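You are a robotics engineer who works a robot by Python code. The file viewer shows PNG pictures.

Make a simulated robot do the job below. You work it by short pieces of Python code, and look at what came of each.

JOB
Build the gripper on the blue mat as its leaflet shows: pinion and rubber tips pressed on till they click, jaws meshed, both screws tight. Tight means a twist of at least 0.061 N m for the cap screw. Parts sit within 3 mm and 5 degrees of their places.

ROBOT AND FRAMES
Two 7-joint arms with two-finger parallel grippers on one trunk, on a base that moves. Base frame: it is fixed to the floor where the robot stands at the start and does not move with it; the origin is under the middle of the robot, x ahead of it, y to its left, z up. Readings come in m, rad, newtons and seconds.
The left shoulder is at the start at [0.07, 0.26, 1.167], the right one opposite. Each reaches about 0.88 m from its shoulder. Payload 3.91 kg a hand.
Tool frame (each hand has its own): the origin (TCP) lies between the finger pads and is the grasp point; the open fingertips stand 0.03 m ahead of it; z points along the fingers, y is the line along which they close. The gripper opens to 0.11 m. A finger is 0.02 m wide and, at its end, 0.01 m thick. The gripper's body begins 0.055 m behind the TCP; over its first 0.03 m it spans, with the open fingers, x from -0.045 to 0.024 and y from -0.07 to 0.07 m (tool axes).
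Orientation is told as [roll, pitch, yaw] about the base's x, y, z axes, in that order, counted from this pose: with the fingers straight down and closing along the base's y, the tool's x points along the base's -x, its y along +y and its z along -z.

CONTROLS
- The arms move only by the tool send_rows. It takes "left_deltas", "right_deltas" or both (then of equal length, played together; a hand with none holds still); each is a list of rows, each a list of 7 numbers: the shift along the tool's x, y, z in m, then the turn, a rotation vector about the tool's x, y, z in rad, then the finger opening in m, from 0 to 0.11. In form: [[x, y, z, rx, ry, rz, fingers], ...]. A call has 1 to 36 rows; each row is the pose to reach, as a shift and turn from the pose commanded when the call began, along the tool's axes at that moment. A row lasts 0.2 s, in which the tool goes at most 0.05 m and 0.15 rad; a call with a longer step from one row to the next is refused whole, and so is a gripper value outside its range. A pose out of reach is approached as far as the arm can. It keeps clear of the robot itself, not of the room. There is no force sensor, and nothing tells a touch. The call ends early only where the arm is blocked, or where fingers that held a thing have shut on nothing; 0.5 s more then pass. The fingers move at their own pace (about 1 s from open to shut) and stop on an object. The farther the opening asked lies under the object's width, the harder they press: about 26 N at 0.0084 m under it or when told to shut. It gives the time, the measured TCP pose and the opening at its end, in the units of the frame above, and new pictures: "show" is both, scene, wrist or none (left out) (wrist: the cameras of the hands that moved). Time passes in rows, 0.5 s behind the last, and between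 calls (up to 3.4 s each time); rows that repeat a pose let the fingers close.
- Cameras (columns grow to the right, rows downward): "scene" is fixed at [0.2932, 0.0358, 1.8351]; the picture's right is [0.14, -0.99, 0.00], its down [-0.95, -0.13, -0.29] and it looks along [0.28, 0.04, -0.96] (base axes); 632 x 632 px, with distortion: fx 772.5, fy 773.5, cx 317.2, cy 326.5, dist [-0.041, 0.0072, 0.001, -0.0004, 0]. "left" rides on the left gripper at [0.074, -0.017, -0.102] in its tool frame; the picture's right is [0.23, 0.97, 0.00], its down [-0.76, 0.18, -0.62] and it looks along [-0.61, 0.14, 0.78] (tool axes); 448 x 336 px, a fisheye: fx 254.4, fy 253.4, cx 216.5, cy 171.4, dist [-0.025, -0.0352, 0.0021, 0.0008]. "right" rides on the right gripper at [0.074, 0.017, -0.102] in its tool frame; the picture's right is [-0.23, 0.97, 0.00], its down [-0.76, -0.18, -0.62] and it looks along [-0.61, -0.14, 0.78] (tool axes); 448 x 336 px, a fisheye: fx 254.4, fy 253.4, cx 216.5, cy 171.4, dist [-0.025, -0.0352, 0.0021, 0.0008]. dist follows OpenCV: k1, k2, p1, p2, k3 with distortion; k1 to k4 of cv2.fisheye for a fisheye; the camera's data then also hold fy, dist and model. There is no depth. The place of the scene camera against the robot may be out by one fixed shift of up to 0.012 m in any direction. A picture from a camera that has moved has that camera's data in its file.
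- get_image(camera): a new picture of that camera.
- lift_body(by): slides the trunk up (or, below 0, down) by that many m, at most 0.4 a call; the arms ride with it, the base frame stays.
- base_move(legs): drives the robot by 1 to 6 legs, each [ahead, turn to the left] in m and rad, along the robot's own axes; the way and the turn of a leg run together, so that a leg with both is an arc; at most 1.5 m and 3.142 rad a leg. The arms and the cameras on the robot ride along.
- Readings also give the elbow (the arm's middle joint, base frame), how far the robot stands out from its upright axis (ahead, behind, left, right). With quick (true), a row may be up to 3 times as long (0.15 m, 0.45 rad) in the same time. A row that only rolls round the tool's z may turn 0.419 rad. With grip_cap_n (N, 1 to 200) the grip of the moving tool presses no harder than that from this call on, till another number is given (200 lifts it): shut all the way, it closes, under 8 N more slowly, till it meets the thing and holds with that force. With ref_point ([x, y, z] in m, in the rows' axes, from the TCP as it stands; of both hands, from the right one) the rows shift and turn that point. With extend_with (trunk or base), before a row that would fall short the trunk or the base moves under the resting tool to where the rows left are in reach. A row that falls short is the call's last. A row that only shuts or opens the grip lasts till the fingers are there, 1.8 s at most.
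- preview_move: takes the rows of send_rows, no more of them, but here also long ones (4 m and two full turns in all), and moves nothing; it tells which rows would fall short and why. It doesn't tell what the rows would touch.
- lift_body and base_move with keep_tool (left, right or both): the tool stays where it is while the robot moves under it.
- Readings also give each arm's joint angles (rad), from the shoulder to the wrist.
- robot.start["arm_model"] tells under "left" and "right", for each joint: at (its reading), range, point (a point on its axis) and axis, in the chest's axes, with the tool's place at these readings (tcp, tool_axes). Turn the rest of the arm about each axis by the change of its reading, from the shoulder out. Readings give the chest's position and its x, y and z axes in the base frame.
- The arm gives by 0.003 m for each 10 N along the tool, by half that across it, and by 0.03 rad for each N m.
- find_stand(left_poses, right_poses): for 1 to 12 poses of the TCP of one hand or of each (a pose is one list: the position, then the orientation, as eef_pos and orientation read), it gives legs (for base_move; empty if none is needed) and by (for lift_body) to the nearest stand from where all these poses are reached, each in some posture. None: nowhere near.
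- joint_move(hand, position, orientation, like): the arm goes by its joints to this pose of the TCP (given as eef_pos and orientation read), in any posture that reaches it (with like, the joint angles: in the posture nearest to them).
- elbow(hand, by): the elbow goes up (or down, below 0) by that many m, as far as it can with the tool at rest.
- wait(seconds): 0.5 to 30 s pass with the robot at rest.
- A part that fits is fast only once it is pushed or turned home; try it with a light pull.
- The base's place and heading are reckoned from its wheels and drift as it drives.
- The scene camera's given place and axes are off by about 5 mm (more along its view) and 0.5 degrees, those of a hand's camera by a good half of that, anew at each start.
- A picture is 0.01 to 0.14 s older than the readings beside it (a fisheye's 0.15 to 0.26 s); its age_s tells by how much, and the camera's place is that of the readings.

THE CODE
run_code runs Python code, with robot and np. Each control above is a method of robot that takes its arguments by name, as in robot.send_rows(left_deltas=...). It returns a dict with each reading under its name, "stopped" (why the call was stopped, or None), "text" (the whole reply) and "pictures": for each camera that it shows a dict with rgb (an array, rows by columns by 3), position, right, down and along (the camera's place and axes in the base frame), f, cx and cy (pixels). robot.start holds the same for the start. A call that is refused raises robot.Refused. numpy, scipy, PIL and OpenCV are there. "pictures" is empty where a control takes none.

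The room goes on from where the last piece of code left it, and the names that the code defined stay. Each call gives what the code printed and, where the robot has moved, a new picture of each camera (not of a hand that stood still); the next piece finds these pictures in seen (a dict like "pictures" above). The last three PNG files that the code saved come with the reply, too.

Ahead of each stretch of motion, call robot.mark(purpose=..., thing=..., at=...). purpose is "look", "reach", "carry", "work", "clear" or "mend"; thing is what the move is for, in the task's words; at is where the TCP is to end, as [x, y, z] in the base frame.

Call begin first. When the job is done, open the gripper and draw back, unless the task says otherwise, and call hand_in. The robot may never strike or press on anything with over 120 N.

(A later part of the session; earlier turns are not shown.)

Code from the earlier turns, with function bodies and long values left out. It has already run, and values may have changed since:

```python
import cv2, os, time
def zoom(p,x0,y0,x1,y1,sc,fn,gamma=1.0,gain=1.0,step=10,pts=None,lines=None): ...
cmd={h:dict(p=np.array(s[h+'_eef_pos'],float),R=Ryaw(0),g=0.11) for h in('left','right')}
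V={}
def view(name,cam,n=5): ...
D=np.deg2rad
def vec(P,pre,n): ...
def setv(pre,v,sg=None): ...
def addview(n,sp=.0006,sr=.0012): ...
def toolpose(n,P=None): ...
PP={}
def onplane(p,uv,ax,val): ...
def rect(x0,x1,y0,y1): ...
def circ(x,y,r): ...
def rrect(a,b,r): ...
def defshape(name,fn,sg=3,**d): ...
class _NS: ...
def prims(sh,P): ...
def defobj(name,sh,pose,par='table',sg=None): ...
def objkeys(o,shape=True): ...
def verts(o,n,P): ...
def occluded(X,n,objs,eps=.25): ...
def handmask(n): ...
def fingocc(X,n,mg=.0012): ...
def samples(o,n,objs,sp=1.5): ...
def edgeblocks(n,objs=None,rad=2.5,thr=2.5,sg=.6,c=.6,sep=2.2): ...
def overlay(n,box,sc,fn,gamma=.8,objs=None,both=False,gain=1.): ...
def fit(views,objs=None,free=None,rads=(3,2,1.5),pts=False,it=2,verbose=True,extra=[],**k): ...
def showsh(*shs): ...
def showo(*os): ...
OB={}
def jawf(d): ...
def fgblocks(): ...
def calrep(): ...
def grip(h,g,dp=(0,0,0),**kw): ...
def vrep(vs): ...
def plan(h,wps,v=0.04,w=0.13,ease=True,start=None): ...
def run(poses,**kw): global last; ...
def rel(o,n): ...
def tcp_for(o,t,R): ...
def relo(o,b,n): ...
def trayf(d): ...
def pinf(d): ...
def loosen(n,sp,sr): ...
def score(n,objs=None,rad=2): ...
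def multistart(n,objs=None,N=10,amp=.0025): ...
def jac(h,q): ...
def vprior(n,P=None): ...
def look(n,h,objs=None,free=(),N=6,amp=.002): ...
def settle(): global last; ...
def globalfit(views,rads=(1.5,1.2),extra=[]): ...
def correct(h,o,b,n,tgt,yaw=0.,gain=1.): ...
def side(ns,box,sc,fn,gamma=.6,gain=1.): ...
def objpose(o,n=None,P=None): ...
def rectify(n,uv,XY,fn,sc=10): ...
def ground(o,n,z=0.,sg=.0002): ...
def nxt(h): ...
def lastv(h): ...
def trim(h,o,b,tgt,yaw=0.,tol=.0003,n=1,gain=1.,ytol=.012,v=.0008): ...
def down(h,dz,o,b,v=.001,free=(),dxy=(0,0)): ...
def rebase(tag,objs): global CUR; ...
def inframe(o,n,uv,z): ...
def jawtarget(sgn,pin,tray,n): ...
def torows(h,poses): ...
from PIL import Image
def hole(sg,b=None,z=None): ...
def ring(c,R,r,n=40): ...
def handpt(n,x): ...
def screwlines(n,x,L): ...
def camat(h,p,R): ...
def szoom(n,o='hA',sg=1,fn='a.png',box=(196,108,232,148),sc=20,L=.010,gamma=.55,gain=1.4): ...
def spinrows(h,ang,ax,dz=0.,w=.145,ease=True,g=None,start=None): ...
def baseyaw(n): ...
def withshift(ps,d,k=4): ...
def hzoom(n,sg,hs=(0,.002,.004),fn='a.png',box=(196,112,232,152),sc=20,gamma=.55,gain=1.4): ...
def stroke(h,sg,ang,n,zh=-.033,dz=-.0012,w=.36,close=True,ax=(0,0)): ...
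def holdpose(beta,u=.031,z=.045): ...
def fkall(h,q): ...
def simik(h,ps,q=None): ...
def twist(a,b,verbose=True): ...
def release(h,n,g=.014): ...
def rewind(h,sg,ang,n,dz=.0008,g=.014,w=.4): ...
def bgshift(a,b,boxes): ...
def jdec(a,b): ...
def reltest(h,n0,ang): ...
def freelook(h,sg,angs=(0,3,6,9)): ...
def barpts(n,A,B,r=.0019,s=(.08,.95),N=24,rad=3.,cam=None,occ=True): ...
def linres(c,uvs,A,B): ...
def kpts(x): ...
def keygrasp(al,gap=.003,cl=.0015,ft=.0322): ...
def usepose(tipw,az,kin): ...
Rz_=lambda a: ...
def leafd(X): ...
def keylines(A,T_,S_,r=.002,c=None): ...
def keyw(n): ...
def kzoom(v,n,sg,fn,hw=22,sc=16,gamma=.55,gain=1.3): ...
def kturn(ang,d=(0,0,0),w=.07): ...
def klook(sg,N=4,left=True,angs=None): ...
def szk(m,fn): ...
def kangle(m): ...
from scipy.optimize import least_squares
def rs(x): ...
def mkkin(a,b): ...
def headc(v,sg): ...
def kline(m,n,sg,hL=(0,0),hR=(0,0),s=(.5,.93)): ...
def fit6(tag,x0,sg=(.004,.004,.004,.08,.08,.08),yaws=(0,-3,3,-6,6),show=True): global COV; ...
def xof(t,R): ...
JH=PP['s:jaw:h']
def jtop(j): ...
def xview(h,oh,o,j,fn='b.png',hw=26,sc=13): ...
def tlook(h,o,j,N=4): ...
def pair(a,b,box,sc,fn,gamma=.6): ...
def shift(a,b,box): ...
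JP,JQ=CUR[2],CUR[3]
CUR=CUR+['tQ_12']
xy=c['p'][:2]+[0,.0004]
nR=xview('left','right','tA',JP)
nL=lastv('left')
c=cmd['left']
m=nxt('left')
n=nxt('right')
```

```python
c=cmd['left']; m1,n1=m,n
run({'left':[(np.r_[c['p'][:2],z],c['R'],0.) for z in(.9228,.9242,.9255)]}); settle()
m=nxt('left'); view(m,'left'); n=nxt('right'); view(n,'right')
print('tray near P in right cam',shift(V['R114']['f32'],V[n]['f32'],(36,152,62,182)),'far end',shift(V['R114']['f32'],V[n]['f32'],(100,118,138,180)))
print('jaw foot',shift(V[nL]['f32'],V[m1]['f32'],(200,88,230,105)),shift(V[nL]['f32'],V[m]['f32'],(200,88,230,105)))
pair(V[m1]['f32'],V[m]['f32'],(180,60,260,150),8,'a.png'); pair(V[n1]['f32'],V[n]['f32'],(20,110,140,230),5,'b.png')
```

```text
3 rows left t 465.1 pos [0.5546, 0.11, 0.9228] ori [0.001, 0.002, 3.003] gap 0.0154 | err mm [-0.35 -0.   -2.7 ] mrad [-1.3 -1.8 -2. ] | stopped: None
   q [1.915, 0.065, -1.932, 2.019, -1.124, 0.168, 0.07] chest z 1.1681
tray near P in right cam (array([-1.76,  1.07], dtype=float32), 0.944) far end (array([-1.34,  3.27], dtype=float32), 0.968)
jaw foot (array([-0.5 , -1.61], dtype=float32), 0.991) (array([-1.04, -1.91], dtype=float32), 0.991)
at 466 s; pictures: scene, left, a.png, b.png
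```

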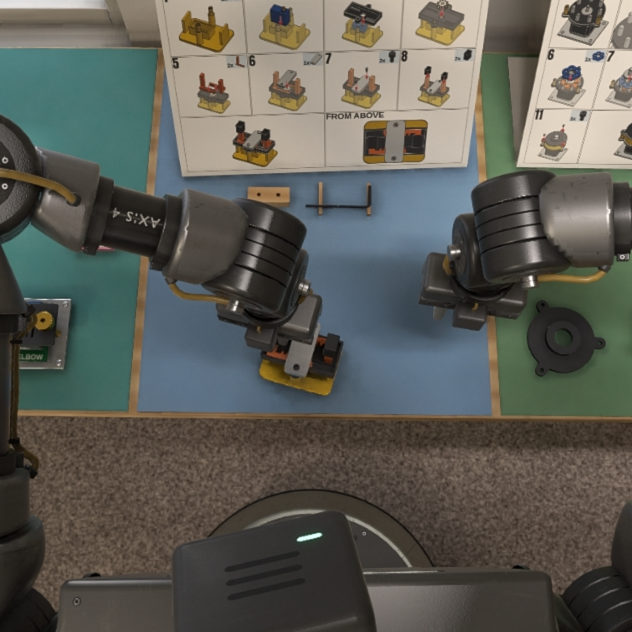

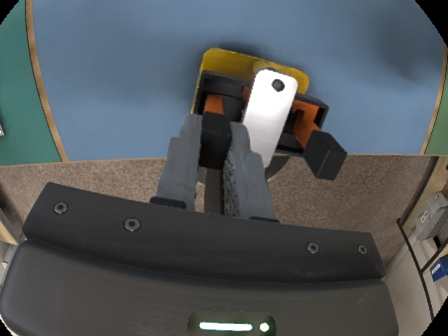

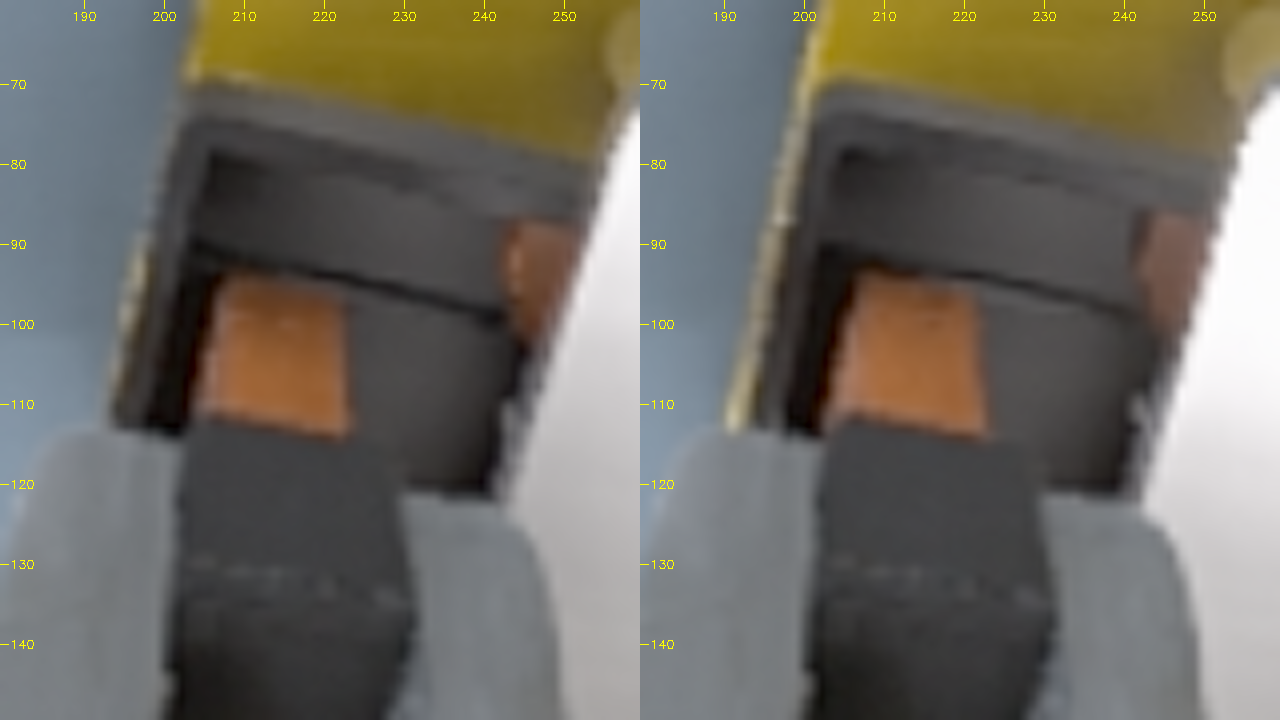

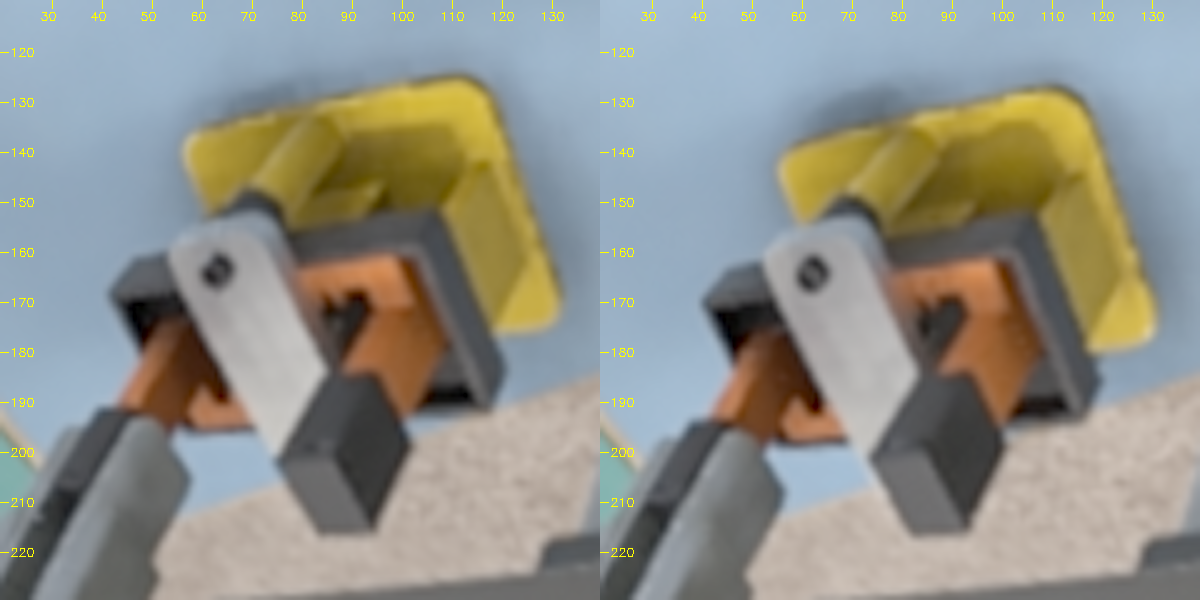

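```python
CUR12=list(CUR)
def study(tag,views,hold,o,ji,starts):
    global CUR
    CUR=list(CUR12); rebase(tag,CUR); cu=list(CUR); CUR=list(CUR12); B='o:'+cu[0]; J='o:'+cu[ji]; x0=vec(PP,B,6); j0=vec(PP,J,6); out=[]
    for v in views:
        if 'v:'+v+':0' not in PP: addview(v)
        V[v]['objs']=cu[:5]
    fr=lambda k:k.startswith((B+':',J+':'))
    for s in starts:
        for v in views:
            if V[v]['cam']!='scene': setv('v:'+v,vprior(v),[.0007]*3+[.002]*3)
        setv(B,x0+np.array(s)*[1e-3,1e-3,1e-3,D(1),D(1),D(1)],[.004]*3+[.08]*3); setv(J,j0,[.0015,.001,.0015,.04,.04,.03])
        fit(views,free=lambda k:k.startswith(B+':'),rads=(3,3,2),verbose=False)
        fit(views,free=lambda k:fr(k) or any(k.startswith('v:'+v+':') for v in views if V[v]['cam']!='scene'),rads=(2,1.5,1.2),verbose=False)
        out.append((sum(score(v,cu[:5]) for v in views),{k:v for k,v in PP.items() if fr(k) or any(k.startswith('v:'+w+':') for w in views)}))
    out.sort(key=lambda r:-r[0]); PP.update(out[0][1]); print([round(r[0]) for r in out]); 
    print('base',np.round(vec(PP,B,6)[:3]*1e3,1),np.round(np.rad2deg(vec(PP,B,6)[3:]),1),'jaw',np.round(vec(PP,J,6)[:3]*1e3,1),np.round(np.rad2deg(vec(PP,J,6)[3:]),1))
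    e=relo(o,cu[ji],hold); print('  tip on jaw',np.round(e[:2]*1e3,2),'depth',round((JH-e[2])*1e3,2),np.round(np.rad2deg(e[3:]),1))
view('S20','scene'); addview('S20')
study(21,[nL,nR],nL,'tA',2,[[0]*6])
study(22,[m1,n1],m1,'tA',2,[[0]*6,[-1,1,1.5,1,1.5,0]])
study(23,[m,n,'S20'],m,'tA',2,[[-1,1,1.5,1,1.5,0],[-3,2,4,2,3,1],[-2,3,3,2,2,0]])
V[m]['objs']+=['tA']; V[n]['objs']+=['tA']; V[n]['tools']={'left':m}
overlay(m,(180,40,350,190),6,'a.png',gamma=.6); overlay(n,(15,110,140,235),8,'b.png',gamma=.6)
```

```text
[1181]
base [550.2  74.1  -0.3] [ -0.4   0.1 -97.6] jaw [-36.1   0.2   5.3] [ 0.4  0.2 -0.6]
  tip on jaw [0.39 0.25] depth 23.48 [-0.   0.4  0.4]
[1330, 1324]
base [548.8  75.1   0.6] [  0.1   1.9 -97.4] jaw [-36.8   0.2   6.3] [-0.1  0.7 -0.3]
  tip on jaw [-0.01 -1.29] depth 22.02 [ 2.1 -0.3  0.2]
[1932, 1920, 1911]
base [546.8  77.5   3.2] [  2.2   4.2 -97.5] jaw [-36.1   0.2   5.6] [-0.   0.5 -2.3]
  tip on jaw [-0.65 -2.9 ] depth 21.79 [ 4.5 -1.8  2.4]
at 466 s; pictures: a.png, b.png
```

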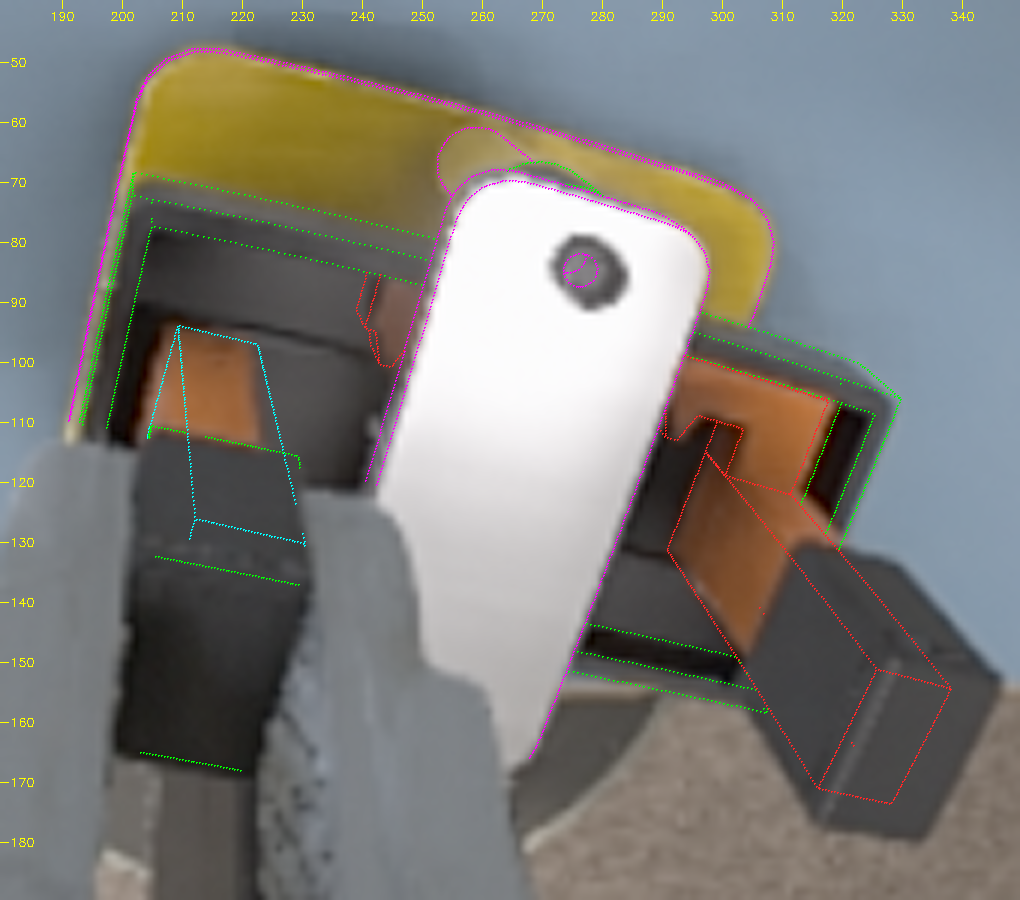

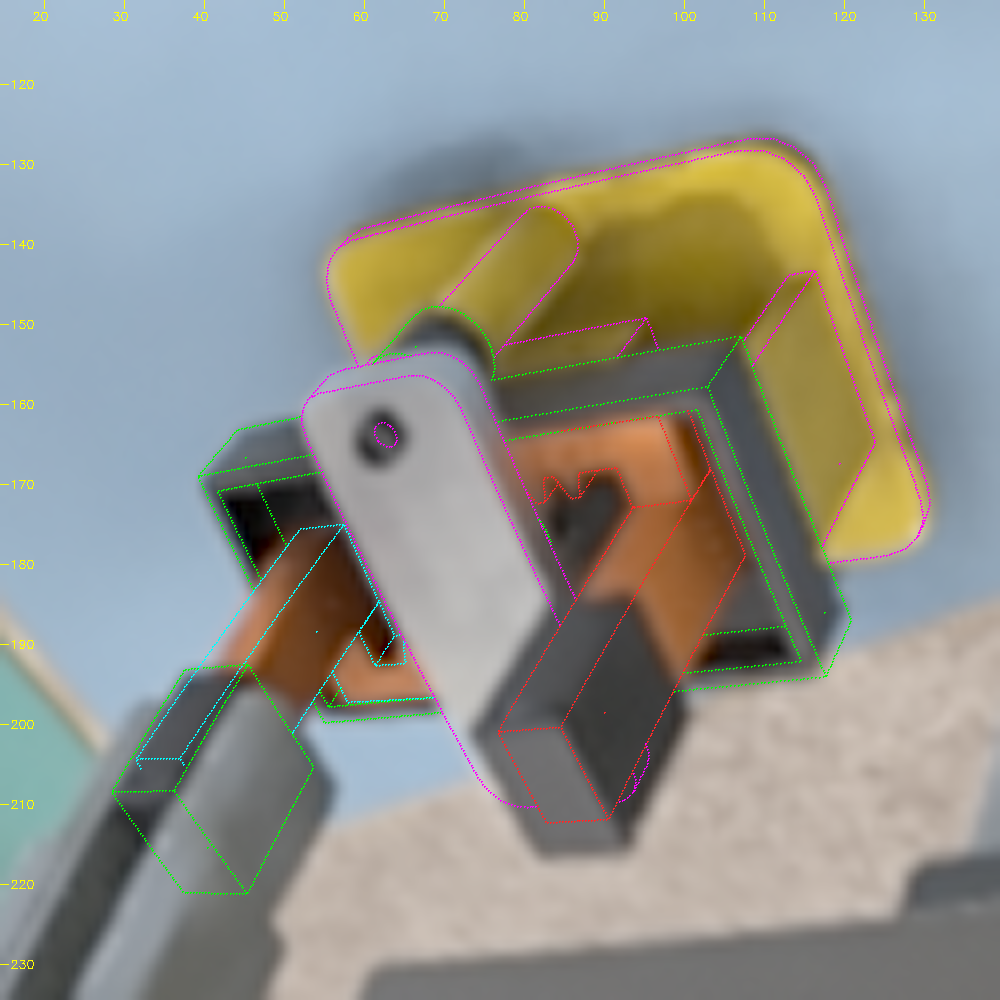

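```python
print('Q 10N->35N',shift(V['R110']['f32'],V['R111']['f32'],(183,80,226,108)))
for k in V:
    if V[k]['cam']!='scene' and k[0] in 'L' and 14<=int(k[1:])<=29 and 'v:'+k+':0' in PP:
        t,R=toolpose(k); print(k,'cmd z',round(V[k]['cmd']['p'][2]*1e3,1),'enc',round(V[k]['tp'][2]*1e3,1),'cam',np.round(t*1e3,1),'gap',V[k]['gap'],V[k]['objs'][:4])
```

```text
Q 10N->35N (array([0.15, 0.28], dtype=float32), 0.993)
L14 cmd z 915.5 enc 915.3 cam [548.6  73.7 915. ] gap 0.1099 ['base', 'servo', 'tray', 'cover0']
L15 cmd z 853.0 enc 851.7 cam [502.6 233.  851.4] gap 0.0437 ['base', 'servo', 'tray', 'cover0']
L16 cmd z 833.8 enc 833.1 cam [504.  234.5 831.7] gap 0.0259 ['base', 'servo', 'tray', 'cover0']
L17 cmd z 903.0 enc 903.1 cam [547.4  74.7 902.6] gap 0.0259 ['base', 'servo', 'tray', 'cover0']
L18 cmd z 886.6 enc 886.4 cam [551.3  75.  886.1] gap 0.0259 ['base', 'servo', 'tray', 'cover0']
L19 cmd z 885.8 enc 884.9 cam [549.2  73.1 885.8] gap 0.0259 ['base', 'servo', 'tray', 'cover0']
L20 cmd z 885.3 enc 884.3 cam [549.6  74.1 884.7] gap 0.0259 ['base', 'servo', 'tray', 'cover0']
L21 cmd z 881.8 enc 882.6 cam [549.4  74.1 881.7] gap 0.0259 ['base', 'servo', 'tray', 'cover0']
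L22 cmd z 878.3 enc 879.7 cam [549.2  74.4 879.5] gap 0.0259 ['base', 'servo', 'tray', 'cover0']
L23 cmd z 874.3 enc 878.9 cam [549.6  74.  878.6] gap 0.0259 ['base', 'servo', 'tray', 'cover0']
L24 cmd z 869.3 enc 877.7 cam [549.6  74.  877.9] gap 0.0259 ['base', 'servo', 'tray', 'cover0']
L25 cmd z 864.8 enc 877.6 cam [549.4  74.  877.9] gap 0.0258 ['base', 'servo', 'tray', 'cover0']
L26 cmd z 880.3 enc 880.3 cam [548.9  74.3 880.1] gap 0.0259 ['base', 'servo', 'trayT', 'cover0']
L27 cmd z 907.6 enc 906.6 cam [548.4  74.2 906.3] gap 0.0328 ['base_2', 'tray_2', 'pin_2', 'cover0']
L28 cmd z 970.0 enc 970.7 cam [599.3 302.2 969.8] gap 0.0328 ['base_2', 'tray_2', 'pin_2', 'cover0']
L29 cmd z 970.0 enc 971.0 cam [599.2 303.3 970.4] gap 0.0328 ['base_4', 'tray_4', 'pin_4', 'cover0']
at 466 s; pictures: none, as the robot has not moved
```

```python
ims=[]
for vn in (nR,n1,n):
    sh,cc=(np.zeros(2),1)
    f=lambda im:np.ascontiguousarray(im.mean(2).astype(np.float32))
    mask=np.zeros((336,448),np.uint8); cv2.fillPoly(mask,[np.array([(38,189),(50,189),(56,200),(45,225),(20,225)])],255)
    M0=np.eye(2,3,dtype=np.float32); M0[:,2]={nR:(0,0),n1:(2,-4),n:(3,-6)}[vn]
    cc,M=cv2.findTransformECC(f(V[vn]['f32']),f(V[nR]['f32']),M0,cv2.MOTION_TRANSLATION,(3,100,1e-6),mask,3); print(vn,M[:,2],cc)
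    al=cv2.warpAffine(V[vn]['f32'],M,(448,336),flags=cv2.INTER_CUBIC)
    zoom({'f32':al},30,162,72,208,12,'a.png',gamma=.55,gain=1.2,step=5); a=np.array(Image.open('a.png')); a[::60,::3]=(0,255,0); a[::3,::60]=(0,255,0); ims.append(a)
Image.fromarray(np.hstack(ims)).save('a.png'); ims=[]
for vn in (nL,m1,m):
    zoom({'f32':V[vn]['f32']},196,88,234,174,11,'b.png',gamma=.55,gain=1.3,step=5); a=np.array(Image.open('b.png')); a[::55,::3]=(0,255,0); a[::3,::55]=(0,255,0); ims.append(a)
Image.fromarray(np.hstack(ims)).save('b.png')
```

```text
R115 [-0.  0.] 0.9999999857981217
R116 [ 1.8679 -4.1956] 0.9851970649200409
R117 [ 3.1708 -6.6876] 0.9748542354710653
at 466 s; pictures: a.png, b.png
```

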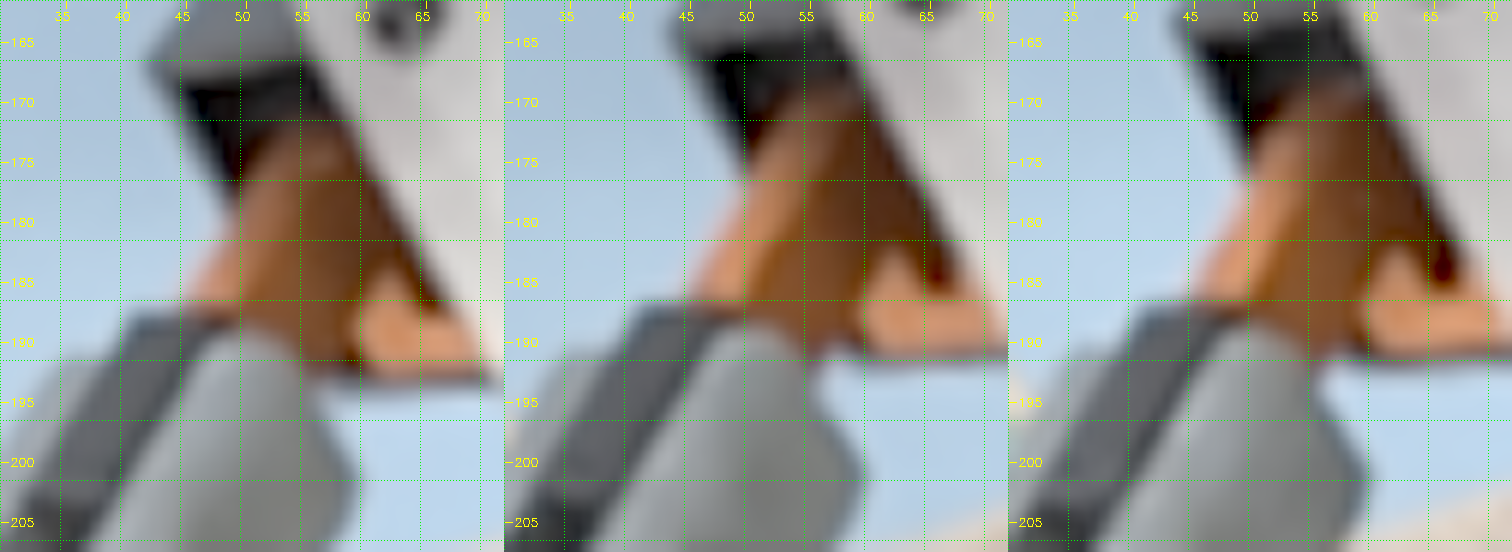

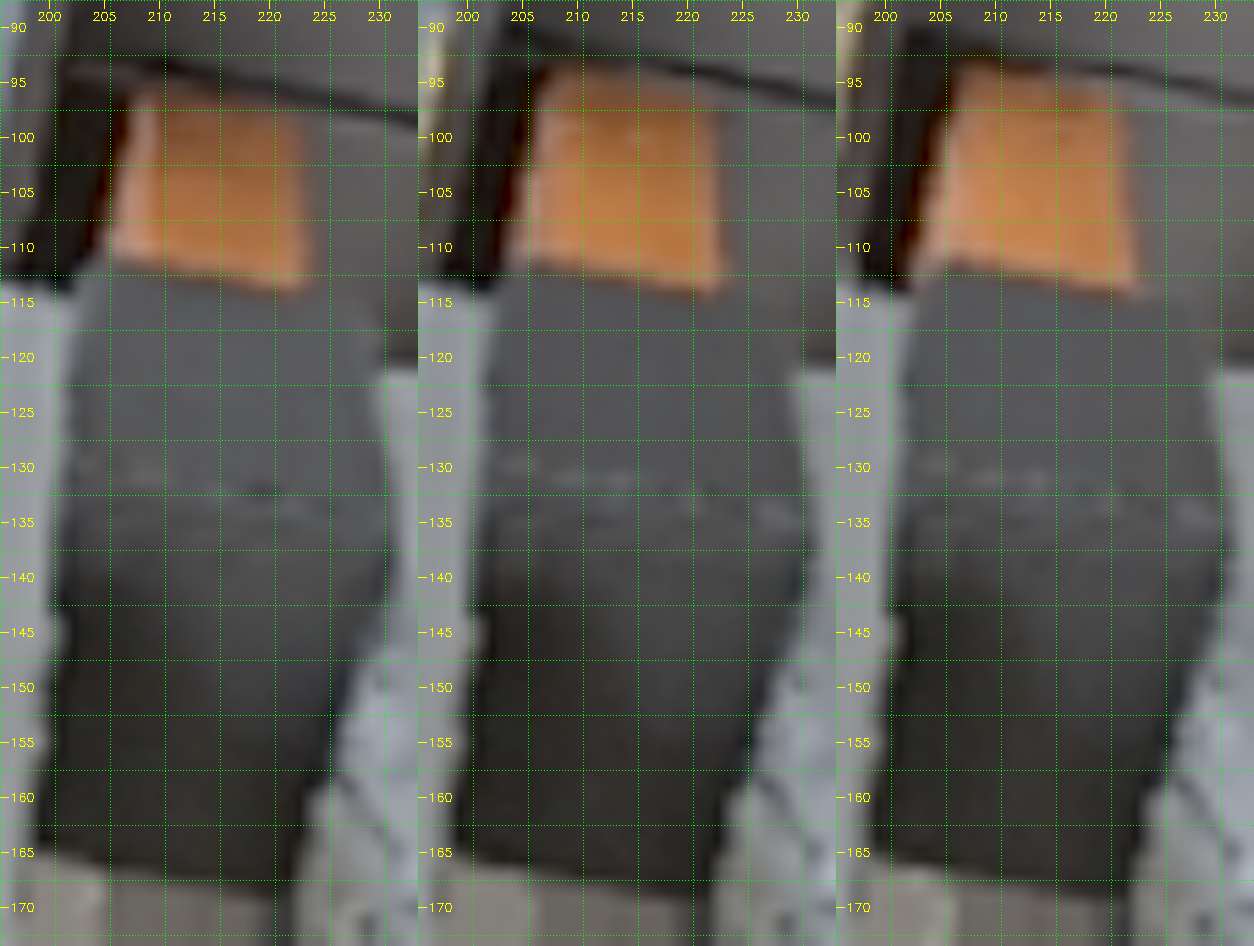

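```python
def study2(tag,views,hold,h,o,ji,flip=0.):
    cu=[c_.rstrip('0123456789')+str(tag) for c_ in CUR12]; jn='jx_%d'%tag; objs=[c_ for i,c_ in enumerate(cu) if i!=ji and c_ in OB and not(i==5 and ji==3)]+[jn,o]; out=[]
    for v in views:
        V[v]['objs']=objs
        if v!=hold: V[v]['tools']={h:hold}
    P0={k:v for k,v in PP.items()}
    for dep in(17,19,21,22.5,24):
      for tl in(-2,0,2):
        PP.update(P0); defobj(jn,'jaw',[0,.046*D(tl),-(JH-dep*1e-3),D(tl),0,flip],par=o,sg=[.002,.002,.004,.04,.04,.04])
        fit(views,free=lambda k:k.startswith('o:'+jn+':'),rads=(2,2,1.5),verbose=False)
        fit(views,free=lambda k:k.startswith(('o:'+jn+':','o:'+cu[0]+':')+tuple('v:'+v+':' for v in views if V[v]['cam']!='scene')),rads=(1.5,1.2),verbose=False)
        e=relo(o,jn,hold); out.append((sum(score(v,objs) for v in views),e,dict(PP)))
    out.sort(key=lambda r:-r[0]); PP.update(out[0][2])
    for s_,e,_ in out[:5]: print(tag,round(s_),'xy',np.round(e[:2]*1e3,2),'depth',round((JH-e[2])*1e3,2),np.round(np.rad2deg(e[3:]),1))
    e=relo(jn,cu[1],hold); print('   jaw in tray',np.round(e[:3]*1e3,1),np.round(np.rad2deg(e[3:]),1))
study2(21,[nL,nR],nL,'left','tA',2); study2(22,[m1,n1],m1,'left','tA',2); study2(23,[m,n],m,'left','tA',2)
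ims=[]
for vn in(nR,n1,n): overlay(vn,(25,160,75,220),9,'a.png',gamma=.6); ims.append(np.array(Image.open('a.png')))
Image.fromarray(np.hstack(ims)).save('a.png'); ims=[]
for vn in(nL,m1,m): overlay(vn,(190,70,240,130),9,'b.png',gamma=.6); ims.append(np.array(Image.open('b.png')))
Image.fromarray(np.hstack(ims)).save('b.png')
```

```text
21 1348 xy [0.16 0.28] depth 24.97 [-2.6 -0.9 -0.7]
21 1342 xy [0.06 0.16] depth 24.68 [-1.9 -1.  -1.1]
21 1331 xy [ 0.17 -0.06] depth 24.07 [-1.1 -0.7 -0.7]
21 1330 xy [ 0.23 -0.26] depth 23.82 [ 0.5 -0.4 -0.6]
21 1326 xy [ 0.54 -0.2 ] depth 23.48 [-0.5  0.1  0.7]
   jaw in tray [-36.5   1.5   6.5] [3.1 1.3 0.5]
22 1493 xy [ 0.77 -0.53] depth 22.22 [ 0.7  0.8 -0.1]
22 1475 xy [ 0.91 -0.64] depth 22.24 [0.5 1.  0.1]
22 1474 xy [ 0.73 -0.68] depth 21.94 [ 0.3 -0.5  1.9]
22 1472 xy [ 0.76 -0.5 ] depth 22.11 [-0.3 -0.4  2. ]
22 1471 xy [ 0.95 -0.49] depth 22.48 [-0.1  1.   0.3]
   jaw in tray [-37.    0.3   6.6] [ 1.3 -0.4 -0.1]
23 1456 xy [ 0.72 -0.47] depth 22.79 [-0.9 -1.8  0.7]
23 1455 xy [ 0.64 -1.69] depth 21.64 [ 6.5 -0.7 -0. ]
23 1453 xy [ 0.68 -0.71] depth 21.64 [-0.  -1.8  0.5]
23 1451 xy [ 0.77 -0.82] depth 22.13 [ 0.3 -1.5  0.4]
23 1449 xy [ 1.21 -1.01] depth 22.81 [ 4.8  1.7 -0.5]
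   jaw in tray [-37.5   1.    6.8] [ 5.5  0.3 -0.7]
at 466 s; pictures: a.png, b.png
```

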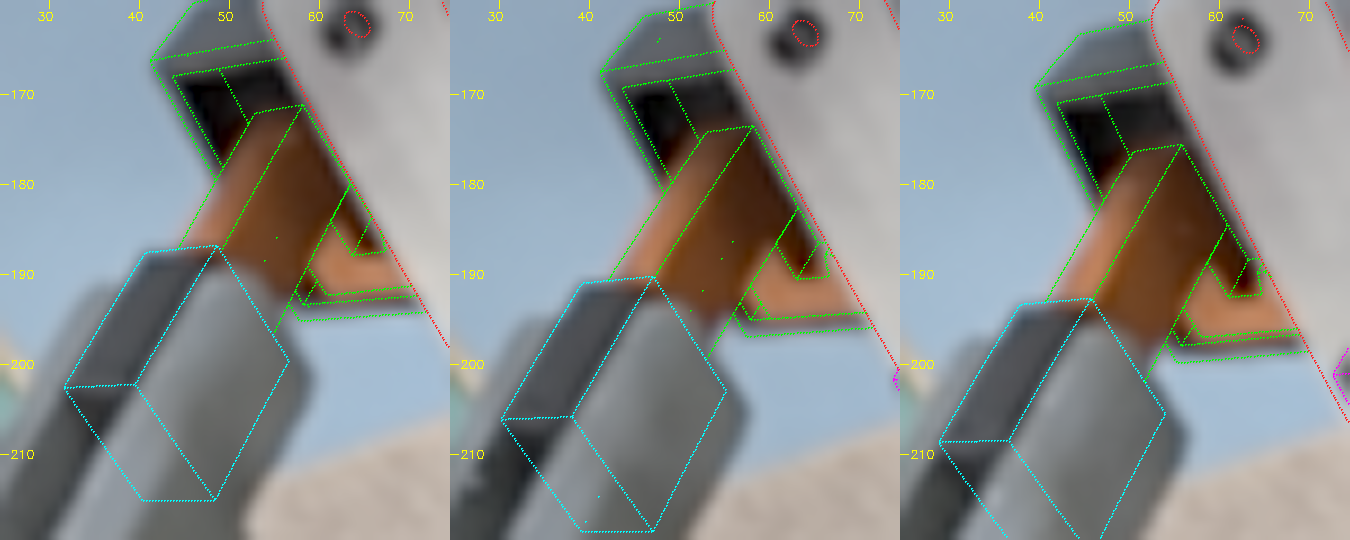

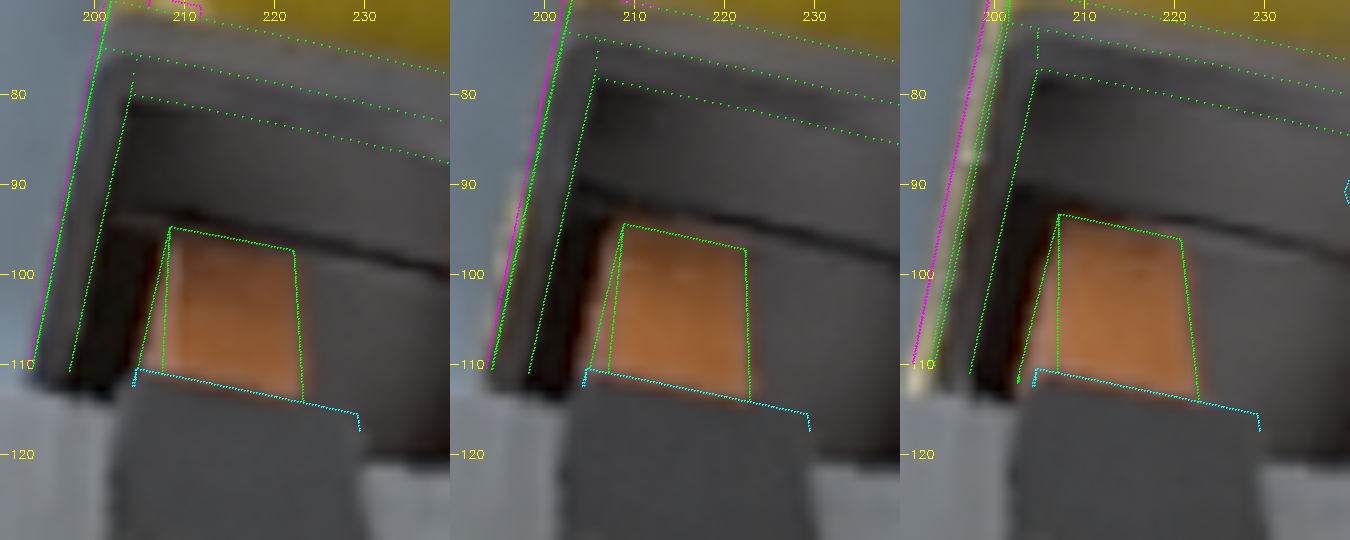

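```python
CUR=list(CUR12); c=cmd['left']; m2,n2=m,n; p0=c['p'].copy()
run({'left':[(np.r_[p0[:2]+s*np.array([-.003,.0027]),z],c['R'],0.) for s,z in((.2,.924),(.5,.9225),(.8,.921),(1,.920))]}); settle()
m=nxt('left'); view(m,'left'); n=nxt('right'); view(n,'right')
study(24,[m,n],m,'tA',2,[[-3,3,0,0,0,0],[-2,2,0,0,0,0],[-3.5,3.5,0.5,.5,.5,0]])
study2(24,[m,n],m,'left','tA',2)
for tg,vv in((21,nL),(22,m1),(23,m2),(24,m)): print(tg,'tip in tray',np.round(relo('tA','tray_%d'%tg,vv)*1e3,1))
ims=[]
for vn in (nL,m2,m):
    zoom({'f32':V[vn]['f32']},196,78,234,134,11,'b.png',gamma=.55,gain=1.3,step=5); a=np.array(Image.open('b.png')); a[::55,::3]=(0,255,0); a[::3,::55]=(0,255,0); ims.append(a)
Image.fromarray(np.hstack(ims)).save('b.png'); ims=[]
for vn in('R114',nR,n): zoom({'f32':V[vn]['f32']},32,160,76,206,11,'a.png',gamma=.55,gain=1.3,step=5); ims.append(np.array(Image.open('a.png')))
Image.fromarray(np.hstack(ims)).save('a.png')
```

```text
4 rows left t 467.0 pos [0.5525, 0.113, 0.9187] ori [0.002, 0.002, 3.003] gap 0.0154 | err mm [ 0.55  0.3  -1.3 ] mrad [-2.3 -1.7 -2. ] | stopped: None
   q [1.902, 0.072, -1.937, 2.03, -1.121, 0.15, 0.072] chest z 1.1681
[1183, 1179, 1042]
base [546.1  78.6  -0.3] [ -0.4   0.5 -98.2] jaw [-36.8   0.9   6.1] [ 0.4  1.  -2.6]
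  tip on jaw [ 0.86 -0.21] depth 22.07 [ 0.1 -0.5  3.1]
24 1280 xy [ 0.55 -0.42] depth 22.94 [-1.  -1.4  1.7]
24 1277 xy [ 0.57 -0.43] depth 22.99 [-1.  -1.4  1.7]
24 1273 xy [ 0.58 -0.3 ] depth 23.12 [-1.4 -1.4  1.8]
24 1271 xy [ 0.59 -0.52] depth 23.14 [-0.8 -1.   1.1]
24 1270 xy [ 0.5  -0.35] depth 23.38 [-1.4 -1.   0.6]
   jaw in tray [-37.    1.7   7. ] [ 1.4  1.9 -1.1]
21 tip in tray [-35.6   0.1  38.2   8.5   6.6  -3.2]
22 tip in tray [-36.4  -1.   41.1  33.6   6.4  -3.2]
23 tip in tray [-36.6  -2.8  40.6  78.8 -26.    1.1]
24 tip in tray [-35.4   0.4  40.8   6.5   8.5  10.2]
at 467 s; pictures: scene, left, b.png, a.png
```

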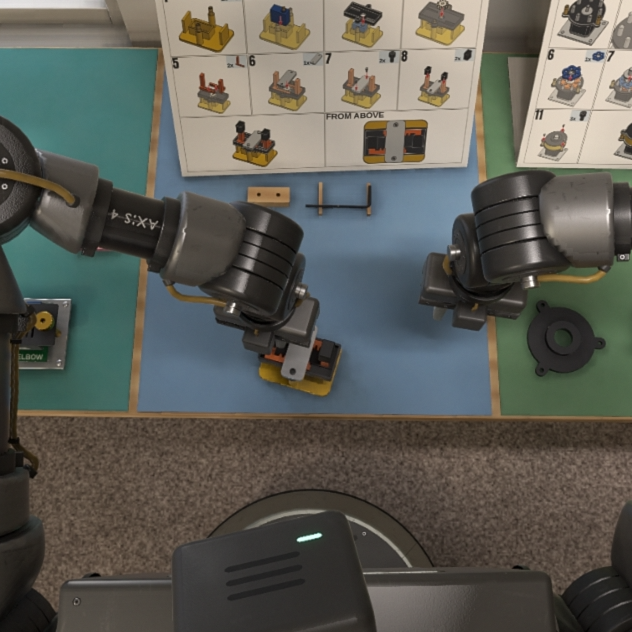

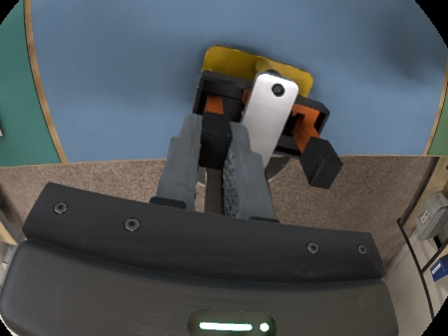

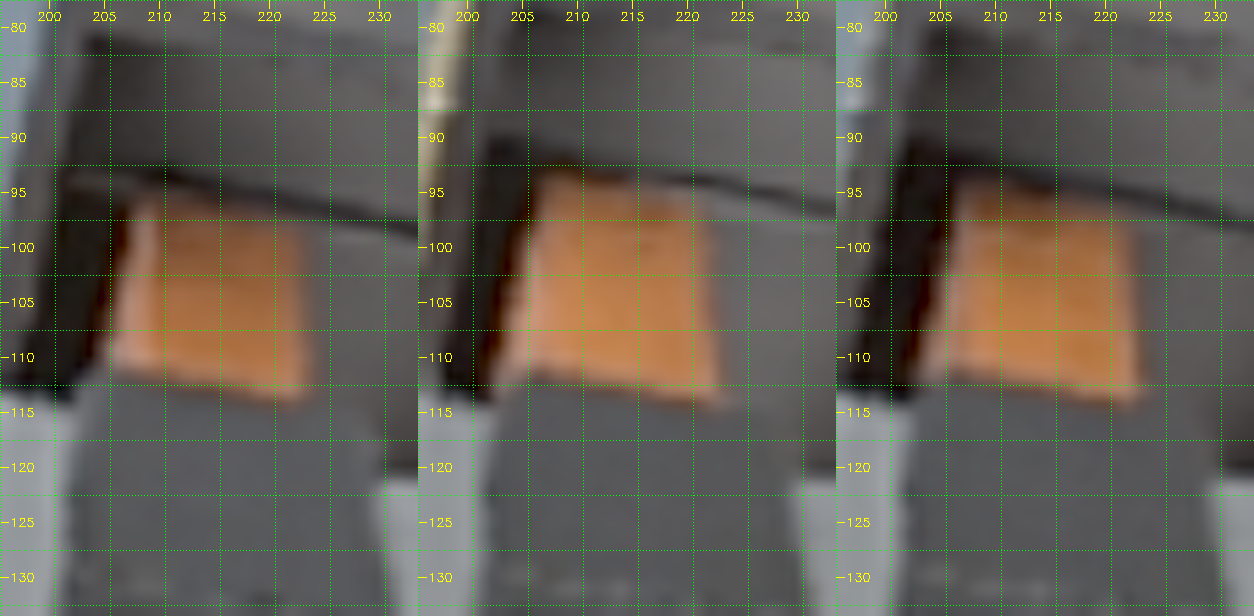

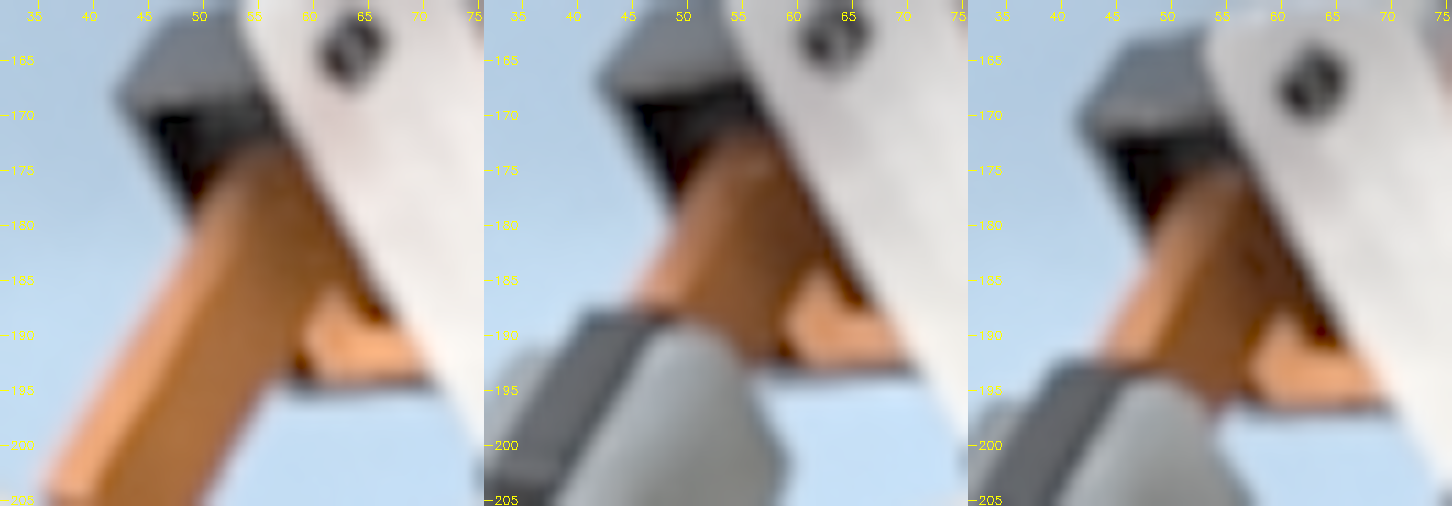

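```python
from scipy.ndimage import map_coordinates as mcd, gaussian_filter as gfl
def pshift(a,b,poly,x0=(0,0)):
    mask=np.zeros(a.shape[:2],np.uint8); cv2.fillPoly(mask,[np.array(poly,np.int32)],1); yy,xx=np.nonzero(mask)
    A=np.sqrt(gfl(a,(.5,.5,0))); Bm=np.sqrt(gfl(b,(.5,.5,0))); ra=A[yy,xx]
    def rs(x):
        rb=np.stack([mcd(Bm[...,k],[yy+x[1],xx+x[0]],order=3) for k in range(3)],1); X=np.c_[rb,np.ones(len(rb))]
        return (X@np.linalg.lstsq(X,ra,rcond=None)[0]-ra).ravel()
    q=least_squares(rs,np.array(x0,float),diff_step=None,x_scale=1.,jac='3-point'); return np.round(q.x,2)
m3,n3=m,n
PM={'tray corner':[(39,167),(46,158),(54,157),(56,168),(48,171),(46,178)],'cover edge':[(58,170),(66,168),(76,190),(72,190)],'tray far edge':[(60,195),(71,195),(71,199),(60,199)],'tooth':[(59,186),(63,183),(66,187),(67,192),(60,192)],'foot':[(50,173),(53,170),(56,171),(57,177),(51,179)],'upright edge':[(46,181),(51,181),(48,186),(43,186)]}
for nm,po in PM.items(): print(nm,[pshift(V['R114']['f32'],V[vn]['f32'],po,x0) for vn,x0 in((nR,(0,-1.2)),(n1,(-.5,0)),(n2,(-2,3)),(n3,(-.7,2.5)))])
TM={'tip bottom':[(37,185),(44,185),(46,191),(42,196),(35,194)],'tip top':[(33,200),(39,200),(36,207),(30,207)],'finger':[(53,199),(62,199),(56,214),(48,214)]}
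for nm,po in TM.items(): print(nm,[pshift(V[nR]['f32'],V[vn]['f32'],po,x0) for vn,x0 in((n1,(-2,4)),(n2,(-3,6.5)),(n3,(-2,4.5)))])
LM={'foot':[(206,94),(223,97),(224,102),(205,99)],'jaw sides':[(202,101),(226,104),(226,110),(202,107)],'tip bottom':[(207,108),(221,111),(221,117),(207,114)],'tip top':[(200,162),(222,165),(222,172),(200,169)],'tray line':[(226,94),(238,96),(238,103),(226,101)]}
for nm,po in LM.items(): print('L',nm,[pshift(V[nL]['f32'],V[vn]['f32'],po,(0,0 if 'tip' in nm else -1)) for vn in(['L115'] if 'tip' in nm else [])+[m1,m2,m3]])
```

```text
tray corner [array([-0.08, -1.31]), array([-0.57,  0.24]), array([-1.8 ,  2.24]), array([-0.55,  2.38])]
cover edge [array([-0.25, -1.26]), array([-0.81,  0.09]), array([-2.18,  0.91]), array([-0.73,  3.06])]
tray far edge [array([ 0.15, -1.2 ]), array([-1.36,  0.83]), array([-2.34,  3.39]), array([-1.52,  2.1 ])]
tooth [array([-0.03, -1.42]), array([-1.66,  0.93]), array([-3.03,  3.28]), array([-1.6 ,  2.19])]
foot [array([-0.47, -0.47]), array([-0.74, -0.12]), array([-2.7 ,  2.43]), array([-1.08,  1.81])]
upright edge [array([-0.08, -1.23]), array([-0.99,  0.19]), array([-2.41,  1.73]), array([-0.8 ,  1.74])]
tip bottom [array([-1.56,  3.5 ]), array([-2.91,  6.01]), array([-1.2 ,  4.57])]
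tip top [array([-1.9 ,  3.91]), array([-3.38,  6.8 ]), array([-1.48,  5.24])]
finger [array([-1.68,  3.78]), array([-3.  ,  6.65]), array([-1.38,  4.94])]
L foot [array([-0.54, -2.26]), array([-0.71, -2.32]), array([-1.2 , -1.19])]
L jaw sides [array([-0.59, -2.03]), array([-1.27, -2.46]), array([-0.83, -1.76])]
L tip bottom [array([-0.71, -0.3 ]), array([-0.52,  0.17]), array([-1.06,  0.06]), array([-0.53,  0.23])]
L tip top [array([-0.1 , -0.42]), array([0.14, 0.35]), array([0.28, 0.35]), array([0.35, 0.31])]
L tray line [array([ 0.96, -1.19]), array([-2.23, -2.4 ]), array([-0.18, -0.46])]
at 467 s; pictures: none, as the robot has not moved
```

```python
c=cmd['left']; run({'left':[(c['p'],c['R'],.030)]}); settle()
m4=nxt('left'); view(m4,'left'); n4=nxt('right'); view(n4,'right')
off=lambda po,d:[(a+d[0],b+d[1]) for a,b in po]
for nm,po in PM.items(): print(nm,pshift(V[n3]['f32'],V[n4]['f32'],off(po,(-1,2))))
for nm,po in TM.items(): print(nm,pshift(V[n3]['f32'],V[n4]['f32'],off(po,(-1,5))))
for nm,po in LM.items(): print('L',nm,pshift(V[m3]['f32'],V[m4]['f32'],po))
ims=[]
for vn in (nL,m3,m4):
    zoom({'f32':V[vn]['f32']},196,84,234,174,11,'b.png',gamma=.55,gain=1.3,step=5); a=np.array(Image.open('b.png')); a[::55,::3]=(0,255,0); a[::3,::55]=(0,255,0); ims.append(a)
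Image.fromarray(np.hstack(ims)).save('b.png'); ims=[]
for vn in(n3,n4): zoom({'f32':V[vn]['f32']},20,160,76,226,12,'a.png',gamma=.55,gain=1.3,step=5); a=np.array(Image.open('a.png')); a[::60,::3]=(0,255,0); a[::3,::60]=(0,255,0); ims.append(a)
Image.fromarray(np.hstack(ims)).save('a.png')
```

```text
1 rows left t 468.1 pos [0.552, 0.1127, 0.9192] ori [0.002, 0.002, 3.003] gap 0.0301 | err mm [ 0.05 -0.   -0.8 ] mrad [-2.3 -1.7 -2. ] | stopped: None
   q [1.904, 0.07, -1.937, 2.032, -1.122, 0.152, 0.073] chest z 1.1681
tray corner [0.08 0.21]
cover edge [-0.05 -0.01]
tray far edge [1.78 0.05]
tooth [ 0.85 -0.13]
foot [0.25 0.46]
upright edge [0.27 0.3 ]
tip bottom [ 0.62 -0.26]
tip top [-0.85 -1.31]
finger [-0.12  0.02]
L foot [0.51 0.2 ]
L jaw sides [0.19 1.1 ]
L tip bottom [ 0.24 -1.15]
L tip top [-1.39 -2.39]
L tray line [1.29 0.17]
at 469 s; pictures: scene, left, b.png, a.png
```

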